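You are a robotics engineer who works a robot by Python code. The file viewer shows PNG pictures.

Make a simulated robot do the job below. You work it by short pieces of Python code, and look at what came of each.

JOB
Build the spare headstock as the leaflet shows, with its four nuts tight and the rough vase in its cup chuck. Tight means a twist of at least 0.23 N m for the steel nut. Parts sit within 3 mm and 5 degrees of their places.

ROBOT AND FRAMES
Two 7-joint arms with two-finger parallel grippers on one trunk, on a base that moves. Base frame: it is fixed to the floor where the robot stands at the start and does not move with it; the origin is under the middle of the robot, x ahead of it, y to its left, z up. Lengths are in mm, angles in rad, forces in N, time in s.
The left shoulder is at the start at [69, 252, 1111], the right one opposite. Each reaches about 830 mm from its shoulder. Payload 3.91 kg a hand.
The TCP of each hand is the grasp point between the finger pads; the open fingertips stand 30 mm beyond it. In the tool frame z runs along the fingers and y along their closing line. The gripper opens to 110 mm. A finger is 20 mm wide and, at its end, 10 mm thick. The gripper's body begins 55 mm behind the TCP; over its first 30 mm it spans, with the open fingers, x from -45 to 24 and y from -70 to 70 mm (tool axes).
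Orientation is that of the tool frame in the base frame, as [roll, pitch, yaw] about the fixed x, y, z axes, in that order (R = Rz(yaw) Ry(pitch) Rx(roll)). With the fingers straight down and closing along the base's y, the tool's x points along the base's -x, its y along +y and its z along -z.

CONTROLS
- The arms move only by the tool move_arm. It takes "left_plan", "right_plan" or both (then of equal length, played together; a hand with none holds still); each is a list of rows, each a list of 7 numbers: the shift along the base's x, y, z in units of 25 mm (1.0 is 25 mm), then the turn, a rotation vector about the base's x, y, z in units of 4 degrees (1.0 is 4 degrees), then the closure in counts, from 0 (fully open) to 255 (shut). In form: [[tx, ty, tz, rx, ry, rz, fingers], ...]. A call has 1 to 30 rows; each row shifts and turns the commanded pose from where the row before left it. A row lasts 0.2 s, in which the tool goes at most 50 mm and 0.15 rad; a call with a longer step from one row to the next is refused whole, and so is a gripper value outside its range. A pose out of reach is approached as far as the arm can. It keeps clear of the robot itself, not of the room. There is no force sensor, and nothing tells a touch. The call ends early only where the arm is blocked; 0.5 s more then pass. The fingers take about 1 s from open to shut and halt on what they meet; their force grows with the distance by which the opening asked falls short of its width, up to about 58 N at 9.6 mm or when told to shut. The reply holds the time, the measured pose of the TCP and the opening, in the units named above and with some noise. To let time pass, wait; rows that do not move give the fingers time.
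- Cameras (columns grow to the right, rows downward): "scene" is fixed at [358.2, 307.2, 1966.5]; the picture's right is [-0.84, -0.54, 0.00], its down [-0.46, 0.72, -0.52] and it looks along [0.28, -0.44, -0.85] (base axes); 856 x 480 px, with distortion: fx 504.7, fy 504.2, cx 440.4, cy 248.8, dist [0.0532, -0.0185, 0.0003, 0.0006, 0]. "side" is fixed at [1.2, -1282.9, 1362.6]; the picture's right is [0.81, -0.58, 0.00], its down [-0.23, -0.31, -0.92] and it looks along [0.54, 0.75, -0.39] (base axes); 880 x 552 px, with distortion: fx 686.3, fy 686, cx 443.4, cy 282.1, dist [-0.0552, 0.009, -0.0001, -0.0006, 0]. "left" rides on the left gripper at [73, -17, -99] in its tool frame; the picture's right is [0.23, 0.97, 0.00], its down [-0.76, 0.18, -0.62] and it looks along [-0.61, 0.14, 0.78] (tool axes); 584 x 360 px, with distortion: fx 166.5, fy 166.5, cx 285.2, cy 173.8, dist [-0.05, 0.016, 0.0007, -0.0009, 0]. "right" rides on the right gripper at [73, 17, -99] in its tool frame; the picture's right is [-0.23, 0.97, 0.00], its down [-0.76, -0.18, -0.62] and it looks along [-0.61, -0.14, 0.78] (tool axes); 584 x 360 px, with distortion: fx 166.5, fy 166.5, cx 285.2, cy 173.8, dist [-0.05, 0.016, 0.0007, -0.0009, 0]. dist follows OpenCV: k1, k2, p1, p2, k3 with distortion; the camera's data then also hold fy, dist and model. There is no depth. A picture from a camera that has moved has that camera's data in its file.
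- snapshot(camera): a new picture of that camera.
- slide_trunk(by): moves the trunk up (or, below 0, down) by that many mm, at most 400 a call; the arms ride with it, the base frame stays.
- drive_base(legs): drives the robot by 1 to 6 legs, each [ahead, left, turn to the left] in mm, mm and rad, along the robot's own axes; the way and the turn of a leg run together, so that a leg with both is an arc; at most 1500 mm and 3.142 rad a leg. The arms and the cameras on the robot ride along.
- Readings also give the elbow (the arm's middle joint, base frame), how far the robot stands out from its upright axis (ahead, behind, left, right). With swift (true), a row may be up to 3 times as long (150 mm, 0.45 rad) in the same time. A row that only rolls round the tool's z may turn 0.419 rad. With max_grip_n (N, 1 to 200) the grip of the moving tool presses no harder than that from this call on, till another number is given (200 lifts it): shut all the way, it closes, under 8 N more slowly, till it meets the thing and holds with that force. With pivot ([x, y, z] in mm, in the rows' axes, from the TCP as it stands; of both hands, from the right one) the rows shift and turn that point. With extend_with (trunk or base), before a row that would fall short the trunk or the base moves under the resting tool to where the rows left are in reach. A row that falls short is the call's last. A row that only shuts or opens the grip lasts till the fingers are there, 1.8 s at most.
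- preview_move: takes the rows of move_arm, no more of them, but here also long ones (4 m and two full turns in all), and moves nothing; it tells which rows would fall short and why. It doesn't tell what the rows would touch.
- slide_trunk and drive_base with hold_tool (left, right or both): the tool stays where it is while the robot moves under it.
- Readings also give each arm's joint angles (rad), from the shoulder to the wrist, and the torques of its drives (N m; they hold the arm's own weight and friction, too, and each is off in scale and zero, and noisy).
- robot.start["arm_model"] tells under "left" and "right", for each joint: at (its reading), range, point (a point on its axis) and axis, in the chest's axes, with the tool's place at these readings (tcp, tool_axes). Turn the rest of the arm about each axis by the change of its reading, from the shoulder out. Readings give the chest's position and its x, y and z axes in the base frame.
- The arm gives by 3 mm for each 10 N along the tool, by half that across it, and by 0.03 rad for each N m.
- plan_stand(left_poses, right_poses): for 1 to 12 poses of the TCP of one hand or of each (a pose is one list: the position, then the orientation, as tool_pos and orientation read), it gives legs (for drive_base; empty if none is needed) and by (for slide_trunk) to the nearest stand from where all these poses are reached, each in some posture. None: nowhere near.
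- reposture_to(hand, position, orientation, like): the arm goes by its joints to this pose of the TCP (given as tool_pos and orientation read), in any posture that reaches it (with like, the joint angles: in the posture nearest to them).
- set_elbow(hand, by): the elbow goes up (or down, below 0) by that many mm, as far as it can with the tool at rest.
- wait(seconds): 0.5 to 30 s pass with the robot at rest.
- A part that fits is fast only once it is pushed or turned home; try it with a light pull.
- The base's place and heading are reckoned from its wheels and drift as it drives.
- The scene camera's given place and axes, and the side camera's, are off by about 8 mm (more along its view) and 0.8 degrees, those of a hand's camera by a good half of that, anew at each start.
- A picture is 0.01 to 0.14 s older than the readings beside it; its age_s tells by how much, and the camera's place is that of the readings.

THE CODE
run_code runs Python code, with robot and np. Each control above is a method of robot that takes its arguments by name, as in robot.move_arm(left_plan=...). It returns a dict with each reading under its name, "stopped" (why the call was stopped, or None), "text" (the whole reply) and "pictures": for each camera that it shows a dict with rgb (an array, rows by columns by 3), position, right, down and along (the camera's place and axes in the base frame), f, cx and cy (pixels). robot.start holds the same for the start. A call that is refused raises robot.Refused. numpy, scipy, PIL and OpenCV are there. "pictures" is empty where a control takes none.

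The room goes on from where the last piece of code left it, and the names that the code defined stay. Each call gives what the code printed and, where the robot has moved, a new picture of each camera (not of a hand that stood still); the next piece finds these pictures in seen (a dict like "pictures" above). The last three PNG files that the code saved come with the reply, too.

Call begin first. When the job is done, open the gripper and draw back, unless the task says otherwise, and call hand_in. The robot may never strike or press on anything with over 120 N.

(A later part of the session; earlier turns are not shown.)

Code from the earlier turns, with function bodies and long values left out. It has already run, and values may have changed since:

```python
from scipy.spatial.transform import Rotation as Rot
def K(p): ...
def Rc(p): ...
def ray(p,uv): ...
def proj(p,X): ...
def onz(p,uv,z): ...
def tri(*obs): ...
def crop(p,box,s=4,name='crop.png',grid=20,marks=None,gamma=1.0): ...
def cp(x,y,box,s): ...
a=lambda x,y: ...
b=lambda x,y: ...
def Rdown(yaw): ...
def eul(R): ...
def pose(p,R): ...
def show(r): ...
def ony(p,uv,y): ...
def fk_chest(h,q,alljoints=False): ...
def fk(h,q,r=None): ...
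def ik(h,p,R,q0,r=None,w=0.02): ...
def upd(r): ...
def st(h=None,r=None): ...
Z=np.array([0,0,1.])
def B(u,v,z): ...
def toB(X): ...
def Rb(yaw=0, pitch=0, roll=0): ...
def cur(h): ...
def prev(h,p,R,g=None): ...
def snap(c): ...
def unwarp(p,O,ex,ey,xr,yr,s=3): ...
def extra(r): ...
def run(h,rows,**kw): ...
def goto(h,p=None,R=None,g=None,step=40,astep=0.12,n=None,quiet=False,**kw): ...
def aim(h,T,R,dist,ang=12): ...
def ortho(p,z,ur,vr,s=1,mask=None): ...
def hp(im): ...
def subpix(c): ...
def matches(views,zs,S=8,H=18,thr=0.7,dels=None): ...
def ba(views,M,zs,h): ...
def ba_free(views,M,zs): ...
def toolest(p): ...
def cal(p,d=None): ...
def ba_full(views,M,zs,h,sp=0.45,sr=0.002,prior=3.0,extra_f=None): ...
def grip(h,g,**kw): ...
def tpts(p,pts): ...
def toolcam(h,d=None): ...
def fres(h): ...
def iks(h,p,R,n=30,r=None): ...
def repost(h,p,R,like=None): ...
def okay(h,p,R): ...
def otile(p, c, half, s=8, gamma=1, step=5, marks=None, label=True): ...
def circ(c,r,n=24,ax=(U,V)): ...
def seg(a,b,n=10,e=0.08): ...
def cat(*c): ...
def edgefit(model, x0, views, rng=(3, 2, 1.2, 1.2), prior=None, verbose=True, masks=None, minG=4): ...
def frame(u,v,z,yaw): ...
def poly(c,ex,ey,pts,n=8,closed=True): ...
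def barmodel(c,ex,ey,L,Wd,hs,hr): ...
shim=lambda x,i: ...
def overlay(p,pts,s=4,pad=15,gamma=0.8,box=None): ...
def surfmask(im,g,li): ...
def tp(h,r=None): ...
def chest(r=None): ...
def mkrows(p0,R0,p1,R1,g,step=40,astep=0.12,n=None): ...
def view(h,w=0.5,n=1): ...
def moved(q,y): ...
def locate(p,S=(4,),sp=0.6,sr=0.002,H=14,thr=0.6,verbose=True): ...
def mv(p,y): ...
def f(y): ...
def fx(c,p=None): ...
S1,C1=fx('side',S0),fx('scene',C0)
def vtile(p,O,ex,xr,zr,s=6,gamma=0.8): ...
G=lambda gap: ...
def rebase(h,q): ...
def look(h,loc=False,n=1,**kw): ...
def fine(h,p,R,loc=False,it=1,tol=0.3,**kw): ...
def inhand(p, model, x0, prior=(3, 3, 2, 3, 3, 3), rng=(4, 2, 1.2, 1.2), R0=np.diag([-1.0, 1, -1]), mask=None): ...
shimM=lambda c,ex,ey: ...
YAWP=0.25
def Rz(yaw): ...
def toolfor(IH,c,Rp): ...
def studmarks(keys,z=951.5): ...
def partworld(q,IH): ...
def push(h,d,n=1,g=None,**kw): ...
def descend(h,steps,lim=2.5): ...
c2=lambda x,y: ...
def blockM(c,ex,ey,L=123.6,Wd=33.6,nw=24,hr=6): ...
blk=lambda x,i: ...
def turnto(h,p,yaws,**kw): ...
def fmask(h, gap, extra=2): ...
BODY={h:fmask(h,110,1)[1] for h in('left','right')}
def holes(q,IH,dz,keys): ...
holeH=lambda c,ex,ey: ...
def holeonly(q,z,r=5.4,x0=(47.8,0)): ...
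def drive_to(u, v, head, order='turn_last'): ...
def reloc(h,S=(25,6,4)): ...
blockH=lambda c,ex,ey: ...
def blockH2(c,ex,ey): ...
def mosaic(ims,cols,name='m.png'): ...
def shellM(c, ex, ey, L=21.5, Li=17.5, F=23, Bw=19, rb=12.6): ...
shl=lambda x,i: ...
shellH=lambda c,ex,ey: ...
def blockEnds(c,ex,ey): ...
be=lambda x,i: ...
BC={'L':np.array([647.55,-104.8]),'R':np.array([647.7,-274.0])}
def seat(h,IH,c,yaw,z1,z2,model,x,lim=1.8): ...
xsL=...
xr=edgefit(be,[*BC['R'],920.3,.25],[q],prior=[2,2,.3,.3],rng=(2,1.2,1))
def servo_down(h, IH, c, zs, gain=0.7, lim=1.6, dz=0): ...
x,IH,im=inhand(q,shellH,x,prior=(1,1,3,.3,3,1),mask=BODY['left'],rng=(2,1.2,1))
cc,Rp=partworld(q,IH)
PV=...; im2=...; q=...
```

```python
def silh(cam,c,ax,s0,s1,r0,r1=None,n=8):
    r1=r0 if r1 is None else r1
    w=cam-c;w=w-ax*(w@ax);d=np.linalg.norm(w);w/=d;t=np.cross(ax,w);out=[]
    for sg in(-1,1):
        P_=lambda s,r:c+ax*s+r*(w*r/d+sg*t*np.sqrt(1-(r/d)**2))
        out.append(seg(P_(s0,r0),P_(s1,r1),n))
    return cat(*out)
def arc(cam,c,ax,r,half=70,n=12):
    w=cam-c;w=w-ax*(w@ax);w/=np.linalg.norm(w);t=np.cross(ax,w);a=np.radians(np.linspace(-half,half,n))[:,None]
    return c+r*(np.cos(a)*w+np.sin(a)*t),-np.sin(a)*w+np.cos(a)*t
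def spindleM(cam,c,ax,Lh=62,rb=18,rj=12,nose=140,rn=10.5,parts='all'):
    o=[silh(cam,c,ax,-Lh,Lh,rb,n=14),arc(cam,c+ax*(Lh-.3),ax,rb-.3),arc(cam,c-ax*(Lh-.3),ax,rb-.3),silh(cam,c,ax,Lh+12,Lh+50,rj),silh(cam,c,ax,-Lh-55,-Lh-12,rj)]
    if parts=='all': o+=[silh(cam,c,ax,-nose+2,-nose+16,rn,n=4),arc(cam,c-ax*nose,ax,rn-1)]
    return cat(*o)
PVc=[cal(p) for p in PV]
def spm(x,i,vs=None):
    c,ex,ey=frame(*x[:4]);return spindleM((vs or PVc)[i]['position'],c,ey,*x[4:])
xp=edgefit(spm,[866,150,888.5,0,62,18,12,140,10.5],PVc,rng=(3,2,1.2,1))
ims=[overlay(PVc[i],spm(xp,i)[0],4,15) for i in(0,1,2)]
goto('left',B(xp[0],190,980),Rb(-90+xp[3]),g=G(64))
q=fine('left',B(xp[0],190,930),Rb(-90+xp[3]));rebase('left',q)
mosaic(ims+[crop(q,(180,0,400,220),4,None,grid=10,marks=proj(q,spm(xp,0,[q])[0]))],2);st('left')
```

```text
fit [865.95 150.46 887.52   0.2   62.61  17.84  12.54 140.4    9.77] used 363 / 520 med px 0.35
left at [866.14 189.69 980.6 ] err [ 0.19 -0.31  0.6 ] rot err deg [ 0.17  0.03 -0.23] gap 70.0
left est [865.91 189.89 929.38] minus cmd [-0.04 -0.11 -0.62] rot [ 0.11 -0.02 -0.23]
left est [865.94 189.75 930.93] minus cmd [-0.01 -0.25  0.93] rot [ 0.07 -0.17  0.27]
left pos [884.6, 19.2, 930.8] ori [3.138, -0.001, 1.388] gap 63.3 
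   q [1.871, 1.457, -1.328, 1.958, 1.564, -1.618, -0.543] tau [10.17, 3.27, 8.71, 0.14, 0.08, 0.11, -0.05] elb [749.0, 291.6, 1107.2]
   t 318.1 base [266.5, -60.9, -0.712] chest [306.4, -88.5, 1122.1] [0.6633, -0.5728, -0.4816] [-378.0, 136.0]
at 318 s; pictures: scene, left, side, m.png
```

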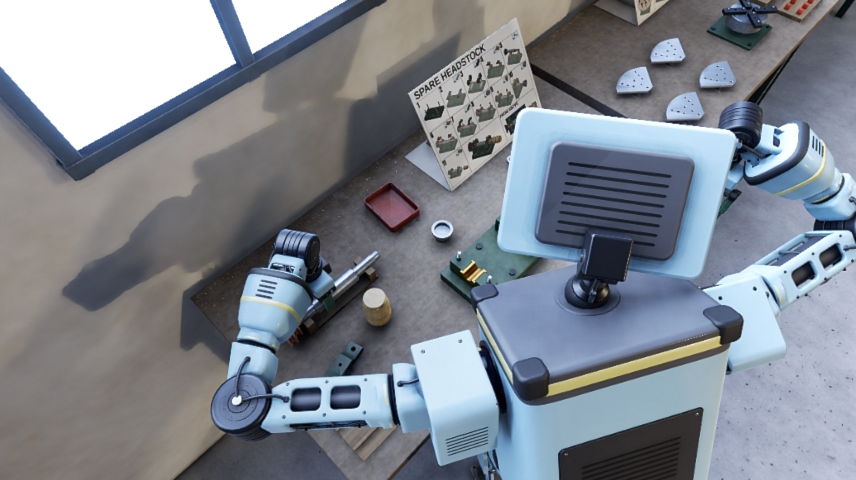

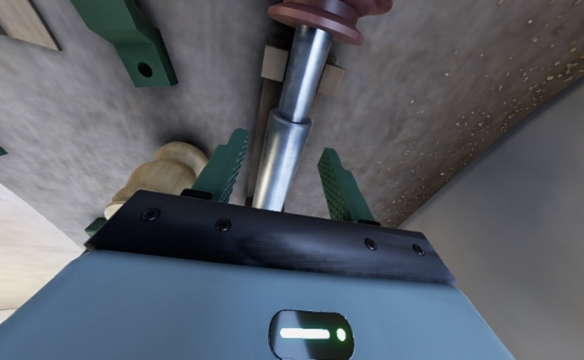

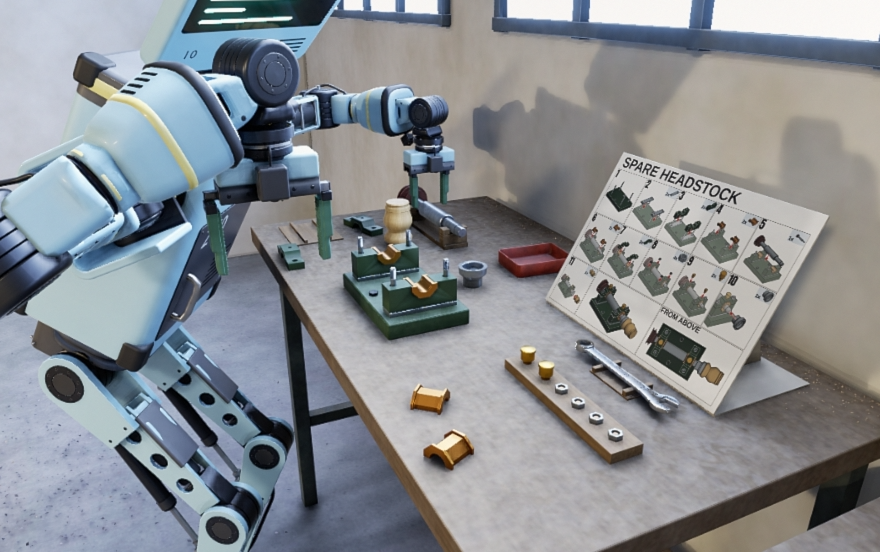

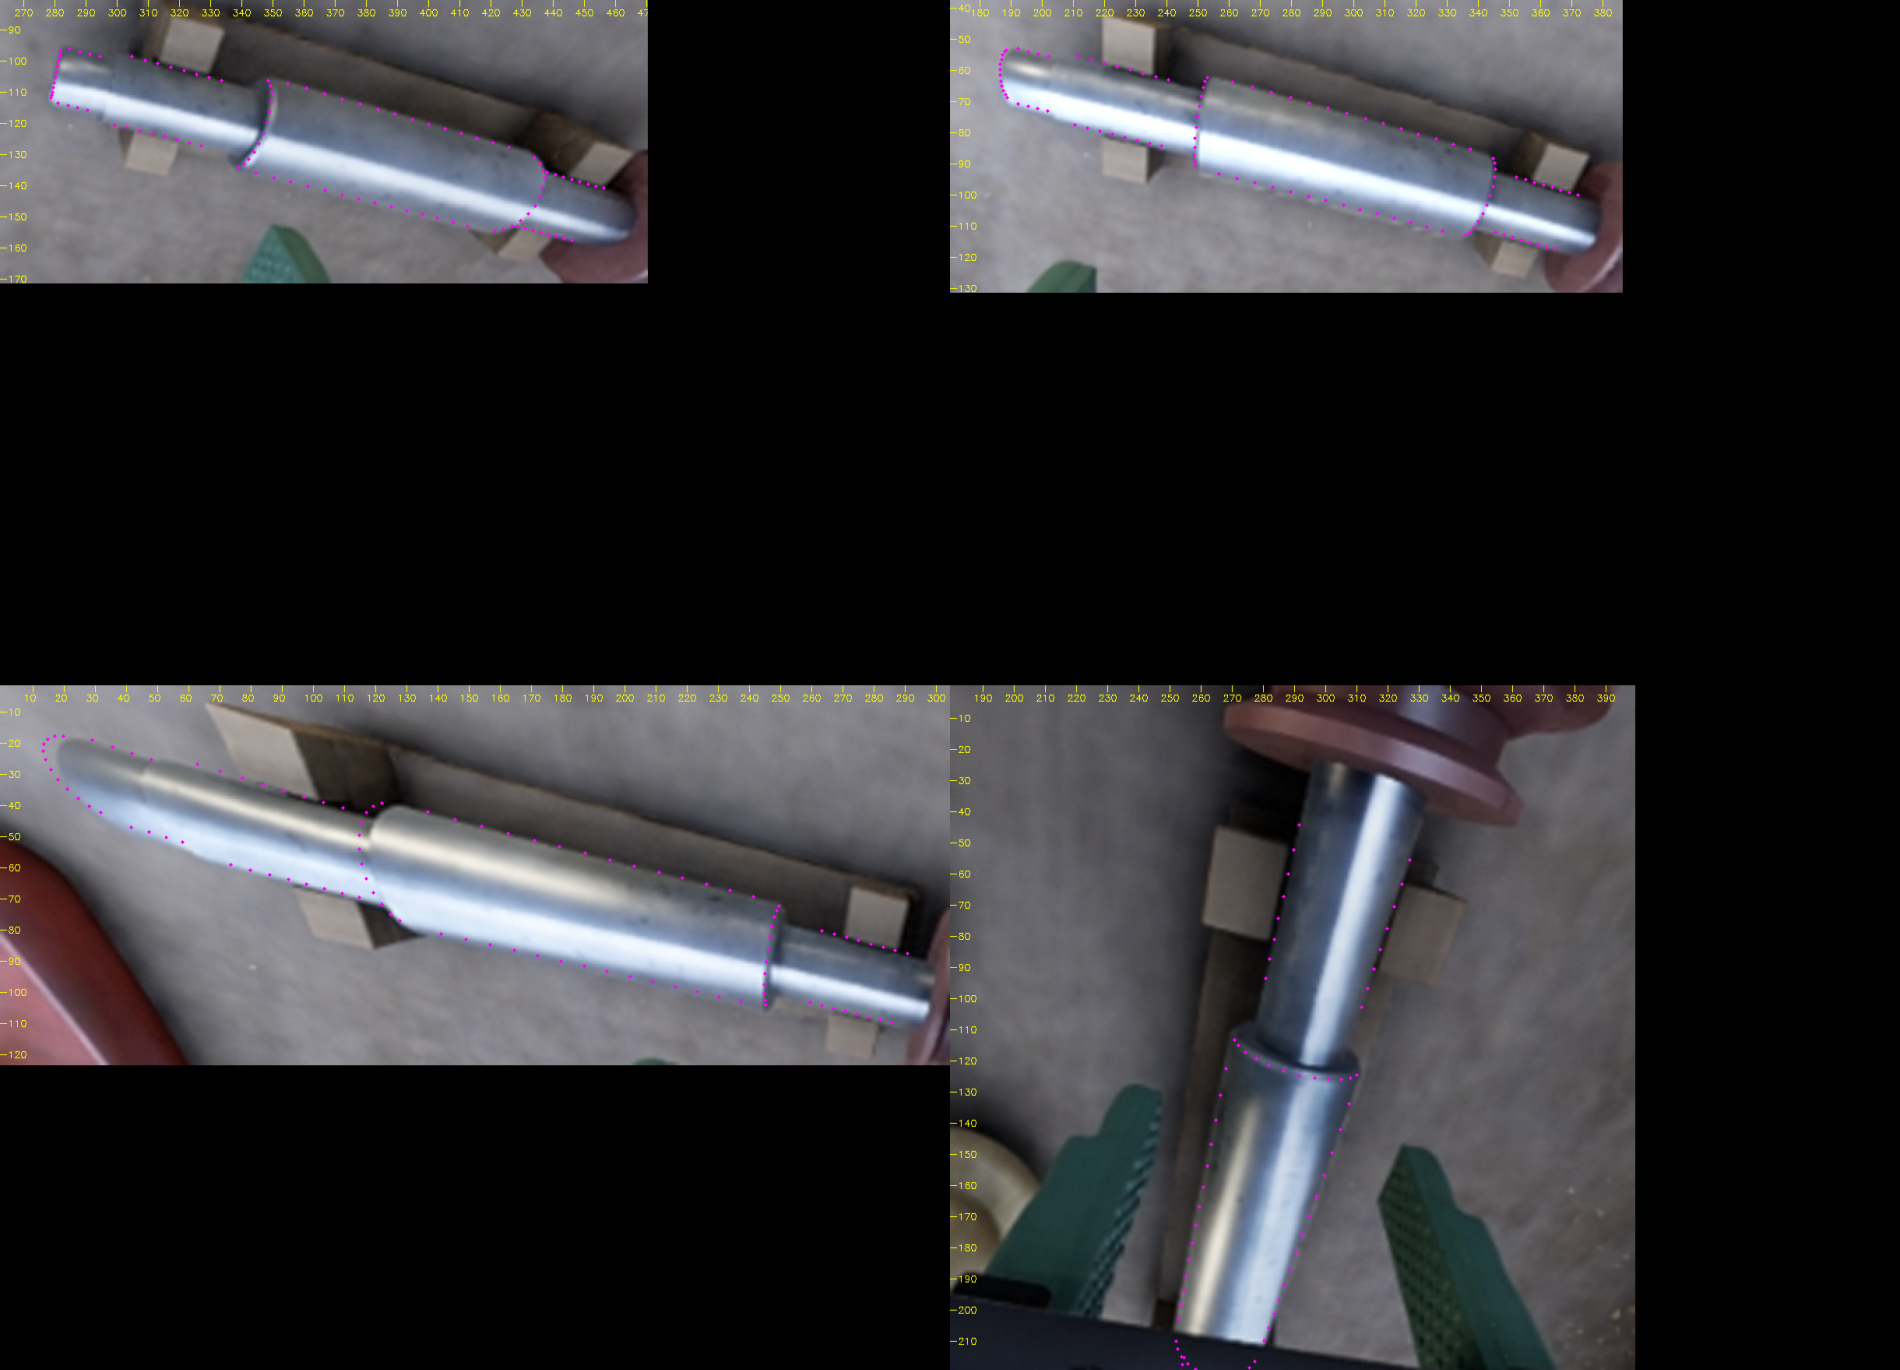

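```python
goto('left',B(866,189,892),step=12);st('left');q0=look('left')
grip('left',255,max_grip_n=200);q1=look('left')
push('left',Z*8,n=3);q2=look('left')
mosaic([crop(p,(200,0,400,220),3,None,grid=10) for p in (q0,q1,q2)],3)
```

```text
left at [864.87 189.45 892.  ] err [-1.13  0.45  0.  ] rot err deg [-0.01 -0.03 -0.04] gap 63.3
left pos [884.2, 18.1, 892.0] ori [3.138, -0.001, 1.388] gap 63.3 
   q [1.794, 1.454, -1.365, 1.957, 1.513, -1.518, -0.541] tau [9.57, 4.49, 8.47, 0.41, 0.07, 0.16, -0.04] elb [750.5, 294.4, 1100.3]
   t 319.3 base [266.5, -60.9, -0.712] chest [306.5, -88.5, 1122.1] [0.6633, -0.5728, -0.4816] [-378.0, 136.0]
left est [865.2  189.2  892.58] minus cmd [-0.8   0.2   0.58] rot [-0.01  0.08 -0.01]
left gap 36.5
left est [865.1  188.72 892.43] minus cmd [-0.9  -0.28  0.43] rot [-0.05 -0.08 -0.04]
 at [865.6 190.4 891.7] lag [-0.4  1.4 -8.3] rot [-0.24  0.14  0.02] gap 36.5 tau [16.28, 5.67, 15.3, 1.31, 0.07, 0.04, 0.01]
left est [866.3  188.94 892.78] minus cmd [ 0.3  -0.06 -7.22] rot [-0.33  0.07  0.04]
at 323 s; pictures: scene, left, side, m.png
```

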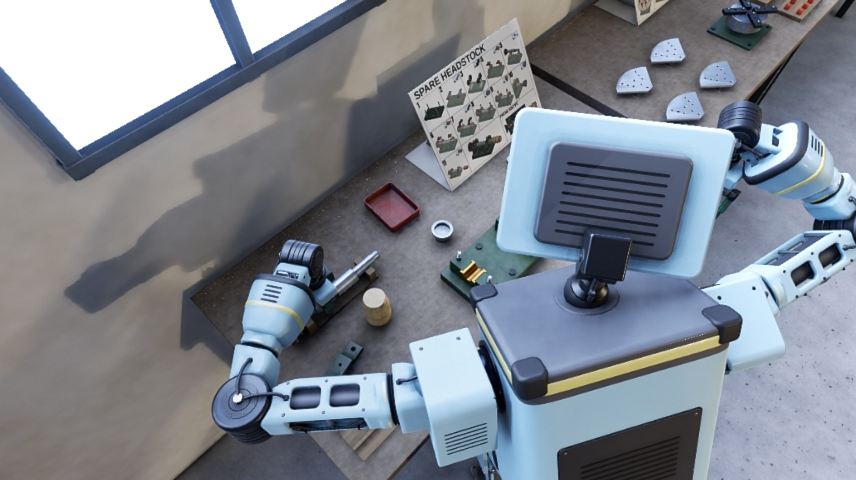

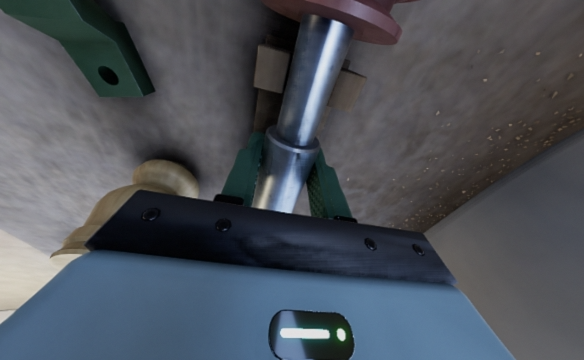

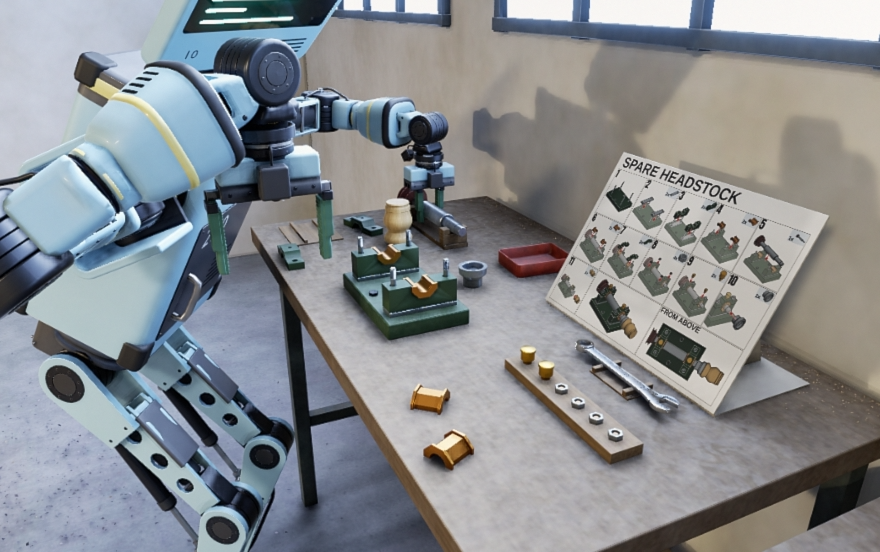

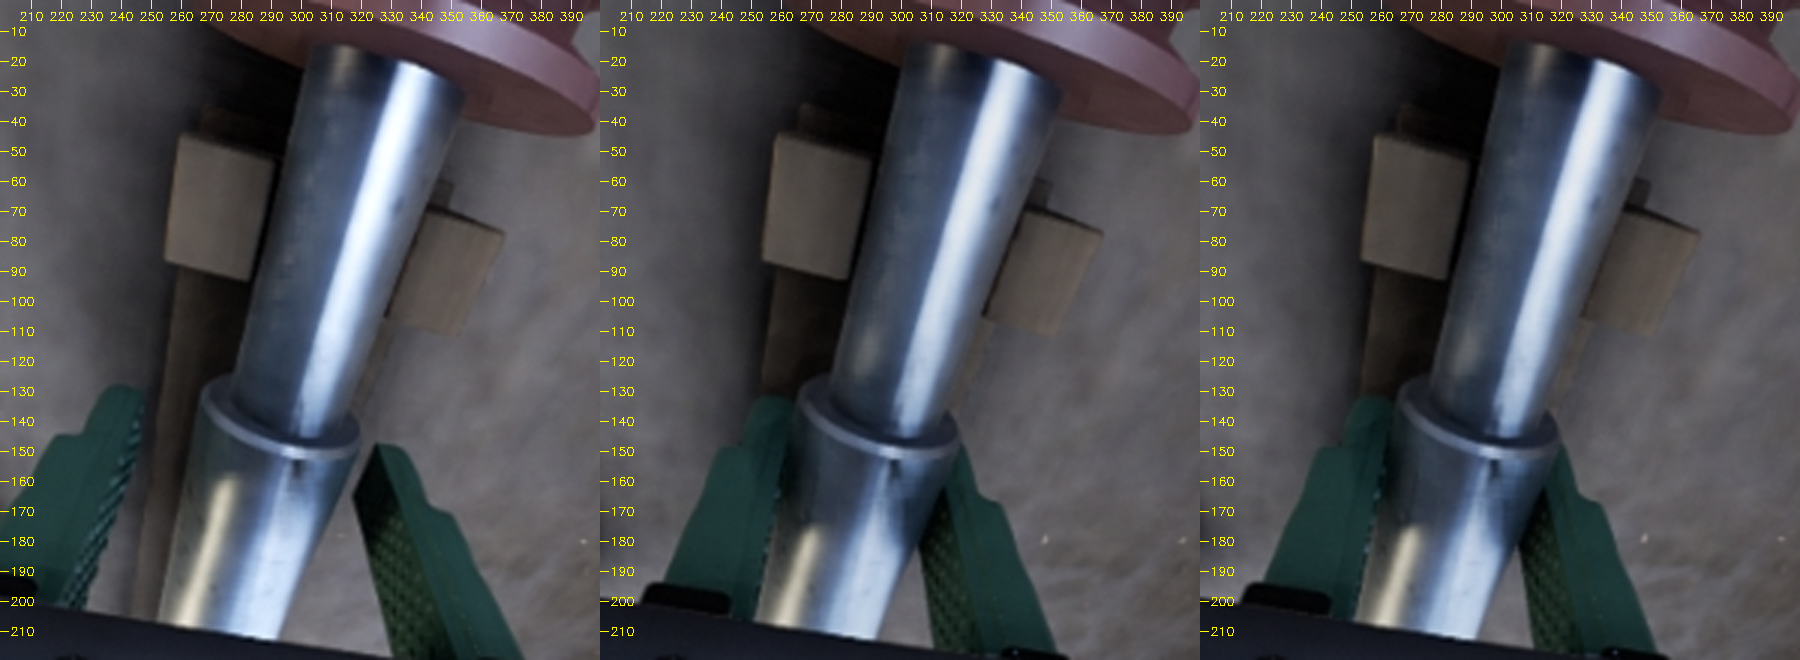

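```python
push('left',Z*8,n=3);q3=look('left')
push('left',Z*8,n=3);q4=look('left')
mosaic([crop(p,(200,0,400,220),3,None,grid=10) for p in (q1,q3,q4)],3)
```

```text
at [864.73 187.49 909.  ] lag [-1.27 -1.51  1.  ] rot [-0.36  0.08  0.02] gap 36.5 tau [16.92, 4.44, 14.85, 0.31, 0.1, -0.08, -0.03]
left est [865.41 187.79 908.43] minus cmd [-0.59 -1.21  0.43] rot [-0.33  0.06 -0.04]
 at [866.85 189.73 917.7 ] lag [0.85 0.73 1.7 ] rot [-0.3   0.02  0.07] gap 36.5 tau [16.52, 5.41, 14.83, 0.28, 0.09, 0.03, -0.04]
left est [866.43 189.95 917.57] minus cmd [0.43 0.95 1.57] rot [-0.31  0.04  0.02]
at 326 s; pictures: scene, left, side, m.png
```

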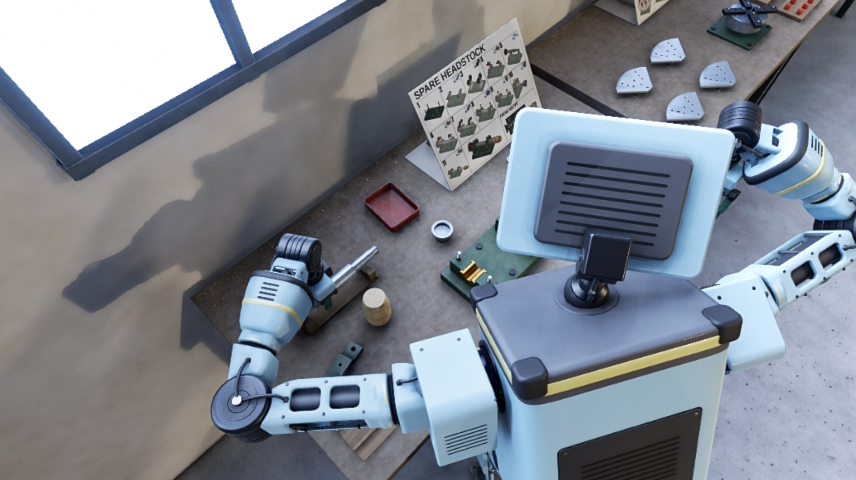

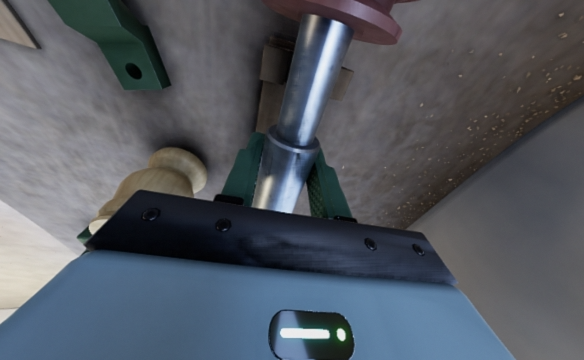

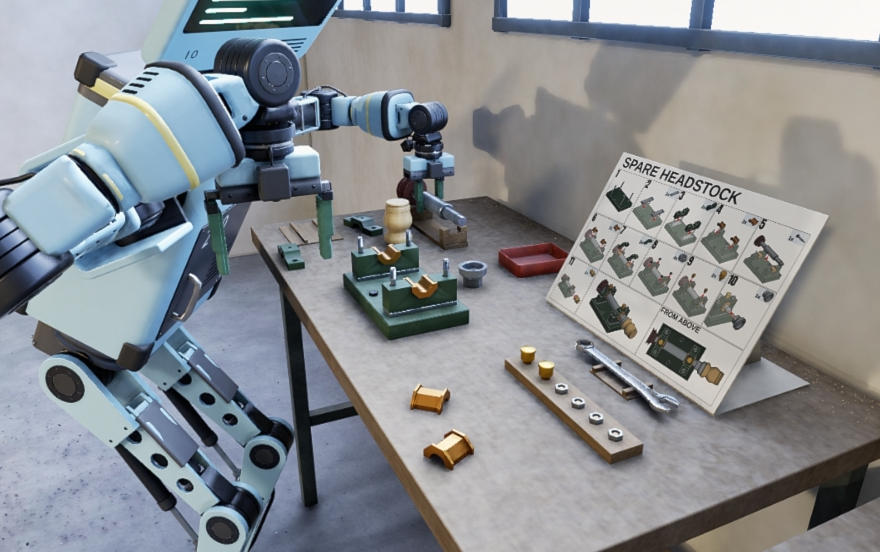

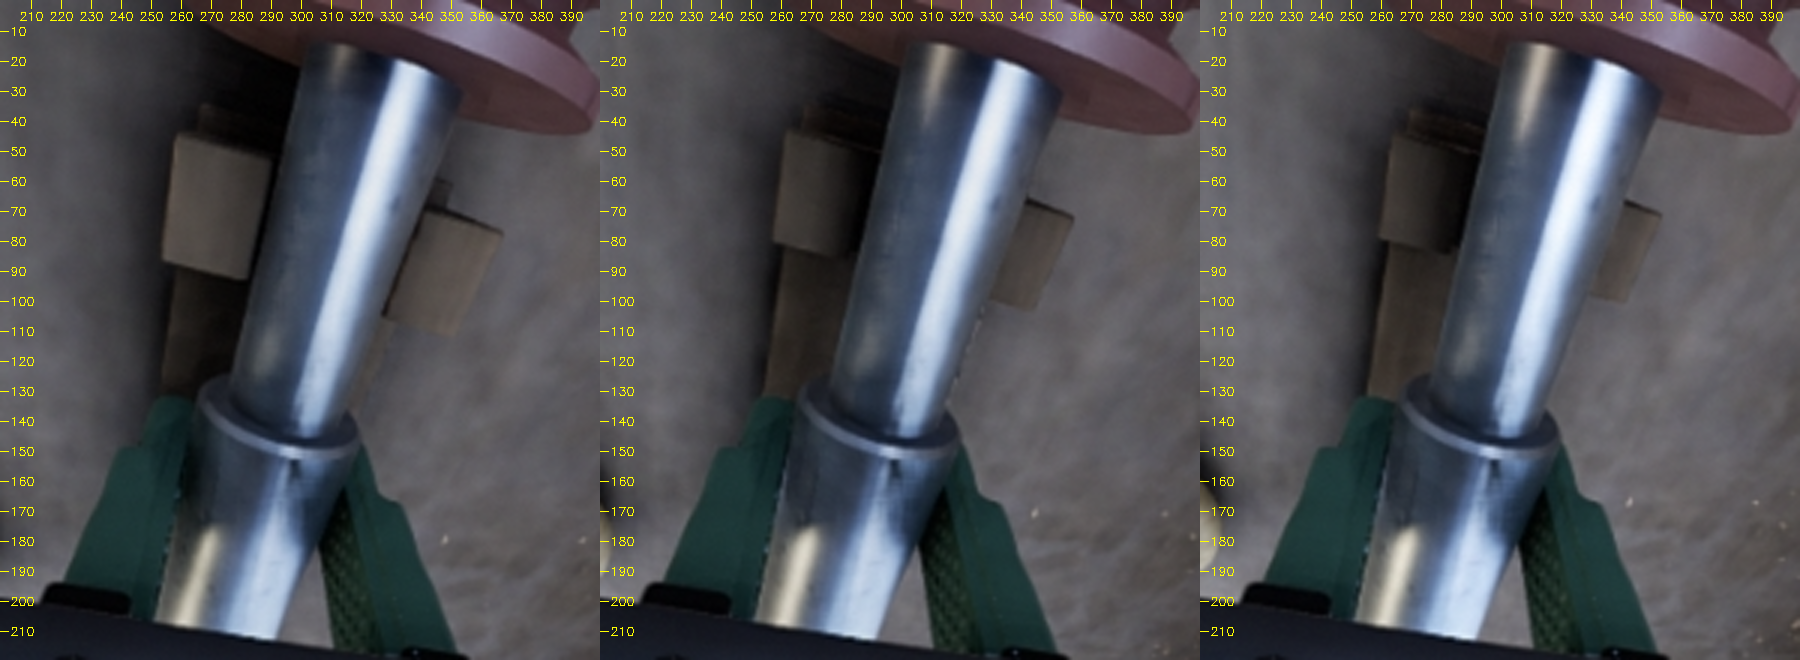

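```python
EX,EY,EZ=np.eye(3)
def tview(q):
    t=toolcam(q['cam']);t['rgb']=q['rgb'];t['hand']='done';return t
def spH(x,i):
    cam=toolcam('left')['position'];c=x[:3];ax=Rot.from_rotvec(np.radians([0,x[3],x[4]])).apply(EX)
    return cat(arc(cam,c,ax,x[5],50),arc(cam,c,ax,x[6],60),arc(cam,c-ax*x[7],ax,18.1,50),silh(cam,c,ax,8,52,x[5],n=14),silh(cam,c,ax,-35,-3,18.1,n=8))
xh=edgefit(spH,[25,0,4,0,0,12.5,17,1],[tview(q4)],prior=[3,1,1,.5,.5,.2,.3,.3],rng=(2,1.2,1),masks=[BODY['left']])
goto('left',B(866,185,1015),step=20)
goto('left',B(648,-151.5,1015),Rb(-90+YAWP),step=25)
goto('left',B(648,-151.5,965),step=20);q=look('left',True,n=2)
xh=edgefit(spH,xh,[tview(q)],prior=[3,1,1,.5,.5,.2,.3,.3],rng=(2,1.2,1),masks=[BODY['left']])
mosaic([overlay(tview(q4),spH(xh,0)[0],5,25),overlay(tview(q),spH(xh,0)[0],5,25),crop(q,(240,0,380,200),5,None,grid=10,marks=proj(q,shl(xsL,0)[0]))],3);st('left')
```

```text
fit [25.2  -0.27  4.12 -0.06  0.33 12.33 16.55  1.5 ] used 80 / 80 med px 0.12
left at [ 866.11  185.1  1015.6 ] err [0.11 0.1  0.6 ] rot err deg [-0.3   0.08  0.07] gap 36.5
left at [ 649.64 -152.85 1016.5 ] err [ 1.64 -1.35  1.5 ] rot err deg [-0.    0.15  0.07] gap 36.5
left at [ 647.84 -151.98  965.  ] err [-0.16 -0.48  0.  ] rot err deg [-0.    0.26 -0.05] gap 36.5
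locate n 49 med px 0.12 shift [0.56 0.1  0.23] rot [ 0.06 -0.06  0.07] -> tool [ 648.55 -151.33  964.94]
left est [ 648.55 -151.33  964.94] minus cmd [ 0.55  0.17 -0.06] rot [0.14 0.17 0.04]
fit [25.03 -0.54  4.01 -0.86 -0.12 11.79 16.42  1.46] used 75 / 80 med px 0.22
left pos [606.5, -276.2, 965.0] ori [-3.137, -0.002, 1.384] gap 36.5 
   q [2.033, 0.424, -1.445, 2.033, 1.604, -1.684, 0.565] tau [22.99, 0.64, 14.42, -0.33, 0.21, 0.0, -0.02] elb [790.3, -31.3, 1120.9]
   t 333.8 base [266.5, -60.9, -0.712] chest [305.4, -88.6, 1133.7] [0.6685, -0.5774, -0.4687] [-388.0, 126.0]
at 334 s; pictures: scene, left, side, m.png
```

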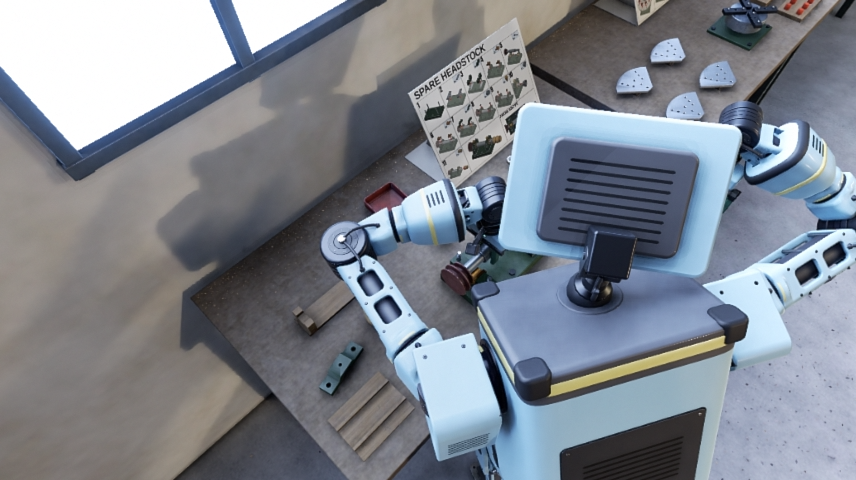

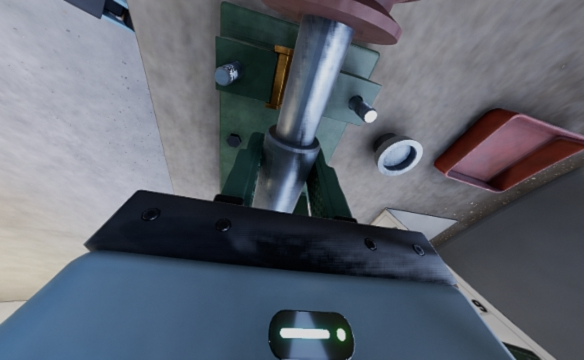

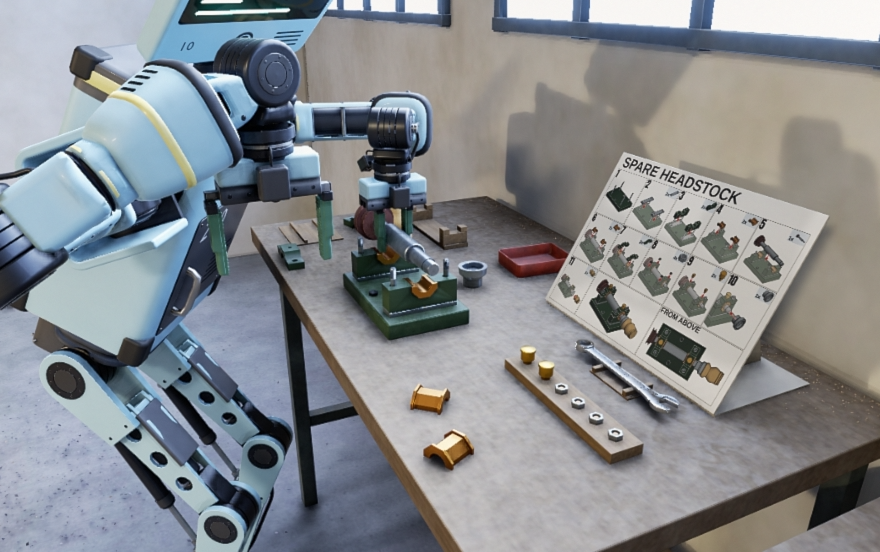

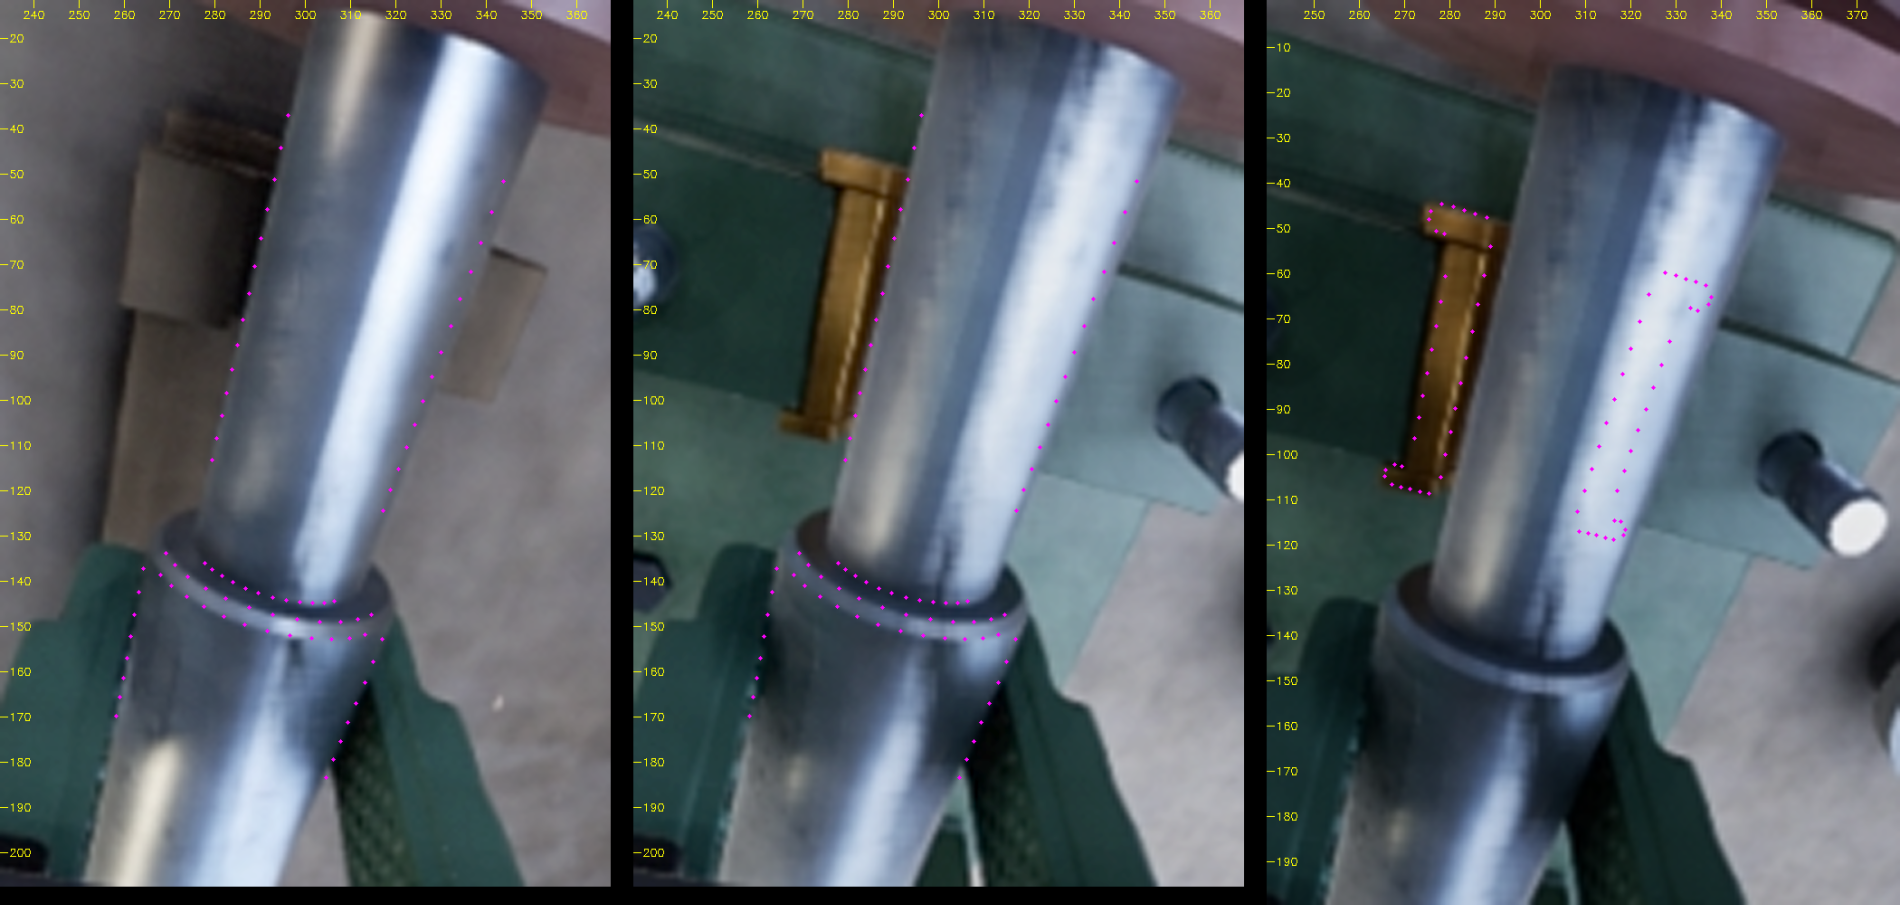

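```python
IH=(np.array([25.1-62.8,-0.3,4.05]),np.diag([-1.,1,-1]))
SC=np.array([647.85,-189.0])
rebase('left',q);goto('left',cur('left')[0]-Z*12,Rb(-90+YAWP),quiet=True)
ok,q=servo_down('left',IH,SC,[940,935.5,932,928])
st('left')
```

```text
part [ 648.48 -189.11  948.74] err [ 0.63 -0.11] lag -0.1
part [ 648.12 -189.28  940.57] err [ 0.27 -0.28] lag 0.5
part [ 648.06 -188.88  935.81] err [0.21 0.12] lag 0.8
part [ 647.68 -189.24  931.49] err [-0.17 -0.24] lag 0.3
part [ 648.13 -189.24  928.05] err [ 0.28 -0.24] lag 0.4
left pos [607.6, -276.7, 932.0] ori [-3.138, -0.001, 1.384] gap 36.5 
   q [1.976, 0.428, -1.489, 2.039, 1.527, -1.646, 0.562] tau [23.18, 0.57, 14.66, 1.08, 0.19, 0.0, -0.02] elb [790.2, -30.4, 1098.8]
   t 339.5 base [266.5, -60.9, -0.712] chest [305.7, -88.9, 1133.3] [0.6685, -0.5774, -0.4687] [-388.0, 126.0]
at 339 s; pictures: scene, left, side
```

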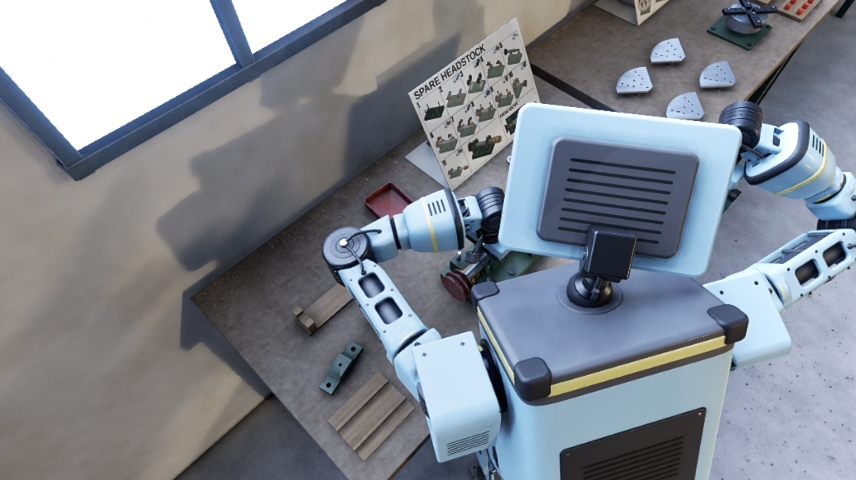

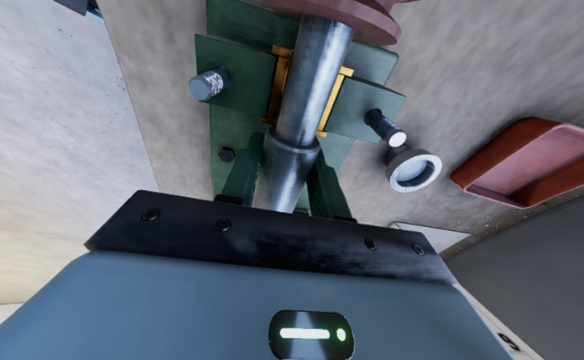

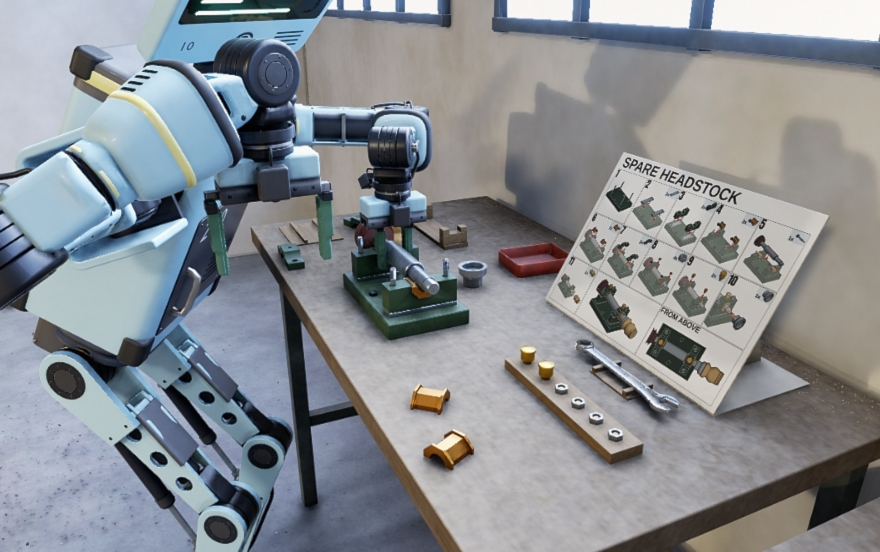

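```python
ok,q=servo_down('left',IH,SC,[924,921,918.5,917],lim=2.2)
cc,_=partworld(q,IH)
if toB(cc)[2]<921.5:
    grip('left',G(60));goto('left',cur('left')[0]+Z*90)
    goto('left',B(660,-190,1040),Rb(0),g=0);qa=look('left',True)
    xq=edgefit(lambda x,i:spm(x,i,[qa]),[648,-189,919.7,.25,62.6,18,12.4,140.4,10],[qa],prior=[3,3,3,2,.1,.1,.1,2,.5],rng=(2,1.2,1))
    mosaic([otile(qa,(648,-180,920),(70,170),5,step=10)],1)
```

```text
part [ 648.16 -189.25  928.12] err [ 0.31 -0.25] lag 0.4
part [ 648.22 -188.53  924.42] err [0.37 0.47] lag 0.8
part [ 647.18 -189.12  921.4 ] err [-0.67 -0.12] lag 1.3
part [ 647.14 -189.12  921.46] err [-0.71 -0.12] lag 4.2
left gap 59.7
left at [ 647.69 -151.7  1011.3 ] err [-0.23 -0.58 -0.09] rot err deg [-0.23 -0.26 -0.05] gap 59.7
left at [ 659.77 -190.11 1039.  ] err [-0.23 -0.11 -1.  ] rot err deg [ 0.26 -0.4   0.22] gap 110.0
locate n 106 med px 0.07 shift [-0.23  0.24 -0.03] rot [-0.13 -0.05  0.  ] -> tool [ 659.73 -190.07 1039.64]
left est [ 659.73 -190.07 1039.64] minus cmd [-0.27 -0.07 -0.36] rot [ 0.13 -0.42  0.11]
fit [ 647.89 -189.32  918.32    0.05   62.53   18.4    12.54  141.15   10.72] used 92 / 104 med px 0.26
at 349 s; pictures: scene, left, side, m.png
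```

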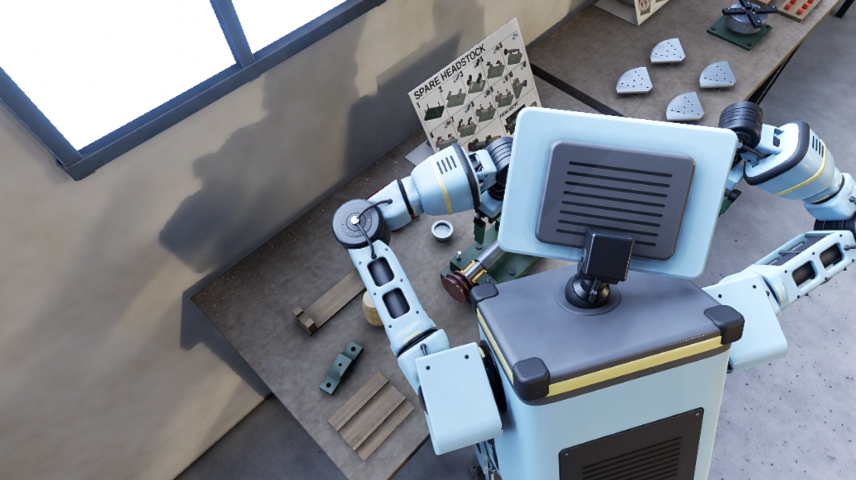

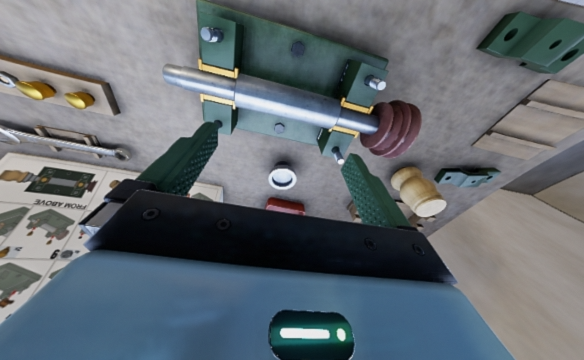

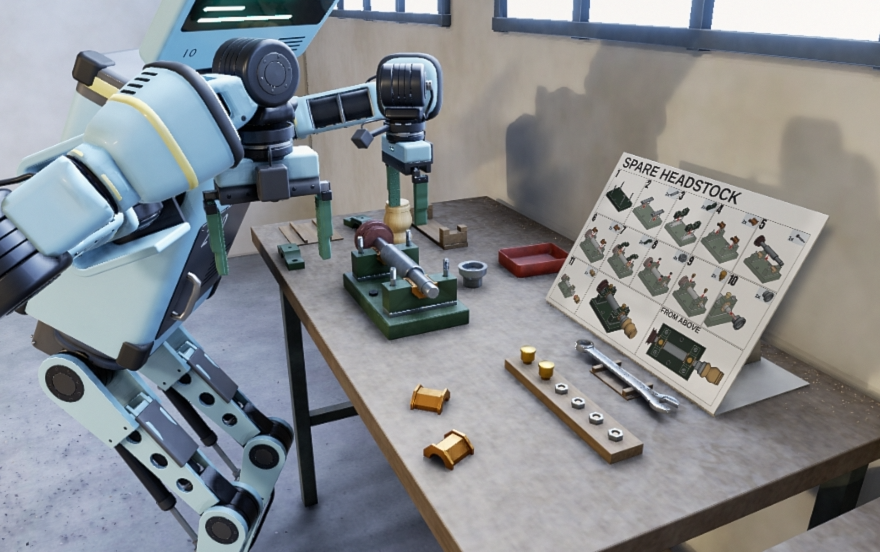

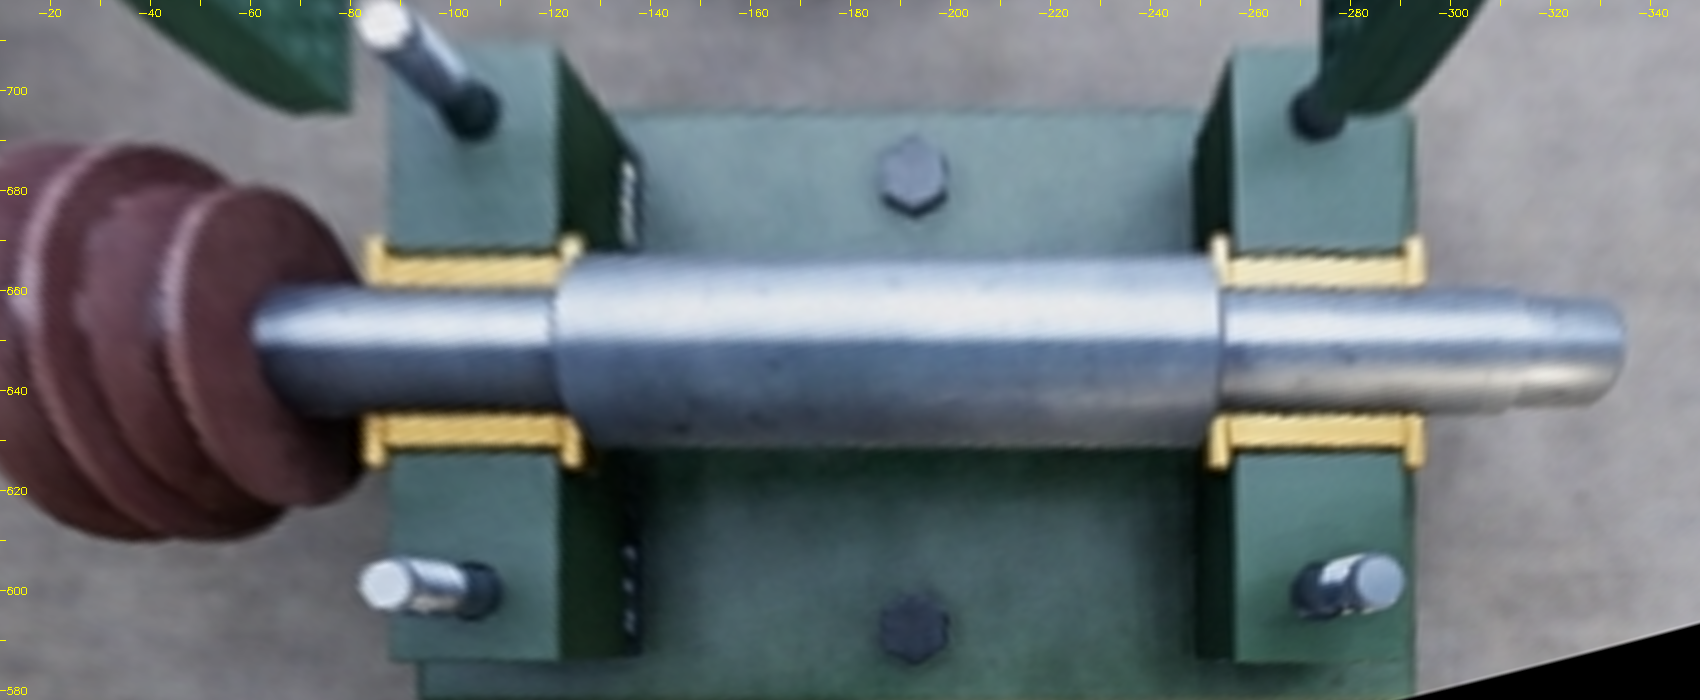

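```python
goto('left',B(760,150,1080),Rb(-30))
goto('right',B(500,-500,1060),Rb(-90))
UV_=[]
for p,R in [(B(555,-560,980),Rb(-90)),(B(565,-515,930),Rb(-120)),(B(540,-625,930),Rb(-60))]:
    if okay('right',p,R): goto('right',p,R);UV_.append(view('right',n=2))
mosaic([otile(p,(563,-511,850),40,7,gamma=.8) for p in UV_[:2]+[S1]]+[otile(p,(537,-630,850),40,7,gamma=.8) for p in (UV_[0],UV_[2],S1)],3);st('right')
```

```text
left at [ 759.81  151.18 1079.1 ] err [-0.19  1.18 -0.9 ] rot err deg [-0.11 -0.    0.02] gap 110.0
right at [ 499.14 -500.2  1058.8 ] err [-0.86 -0.2  -1.2 ] rot err deg [-0.11 -0.03 -0.08] gap 109.5
right at [ 555.51 -561.24  977.5 ] err [ 0.51 -1.24 -2.5 ] rot err deg [ 0.    0.21 -0.08] gap 109.5
right at [ 565.14 -515.59  929.1 ] err [ 0.14 -0.59 -0.9 ] rot err deg [-0.3  -0.06  0.01] gap 109.5
right at [ 540.58 -625.93  928.3 ] err [ 0.58 -0.93 -1.7 ] rot err deg [ 0.17  0.06 -0.17] gap 109.5
right pos [411.9, -721.2, 928.1] ori [3.141, -0.003, 1.9] gap 109.5 
   q [2.002, 1.052, -1.449, 1.543, -1.606, 1.63, -2.128] tau [16.18, 0.15, 6.88, 1.6, -0.03, 0.13, 0.01] elb [120.3, -622.8, 1102.4]
   t 358.8 base [266.5, -60.9, -0.712] chest [305.9, -89.9, 1122.3] [0.663, -0.5725, -0.4824] [-376.0, 139.0]
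at 359 s; pictures: scene, right, left, side, m.png
```

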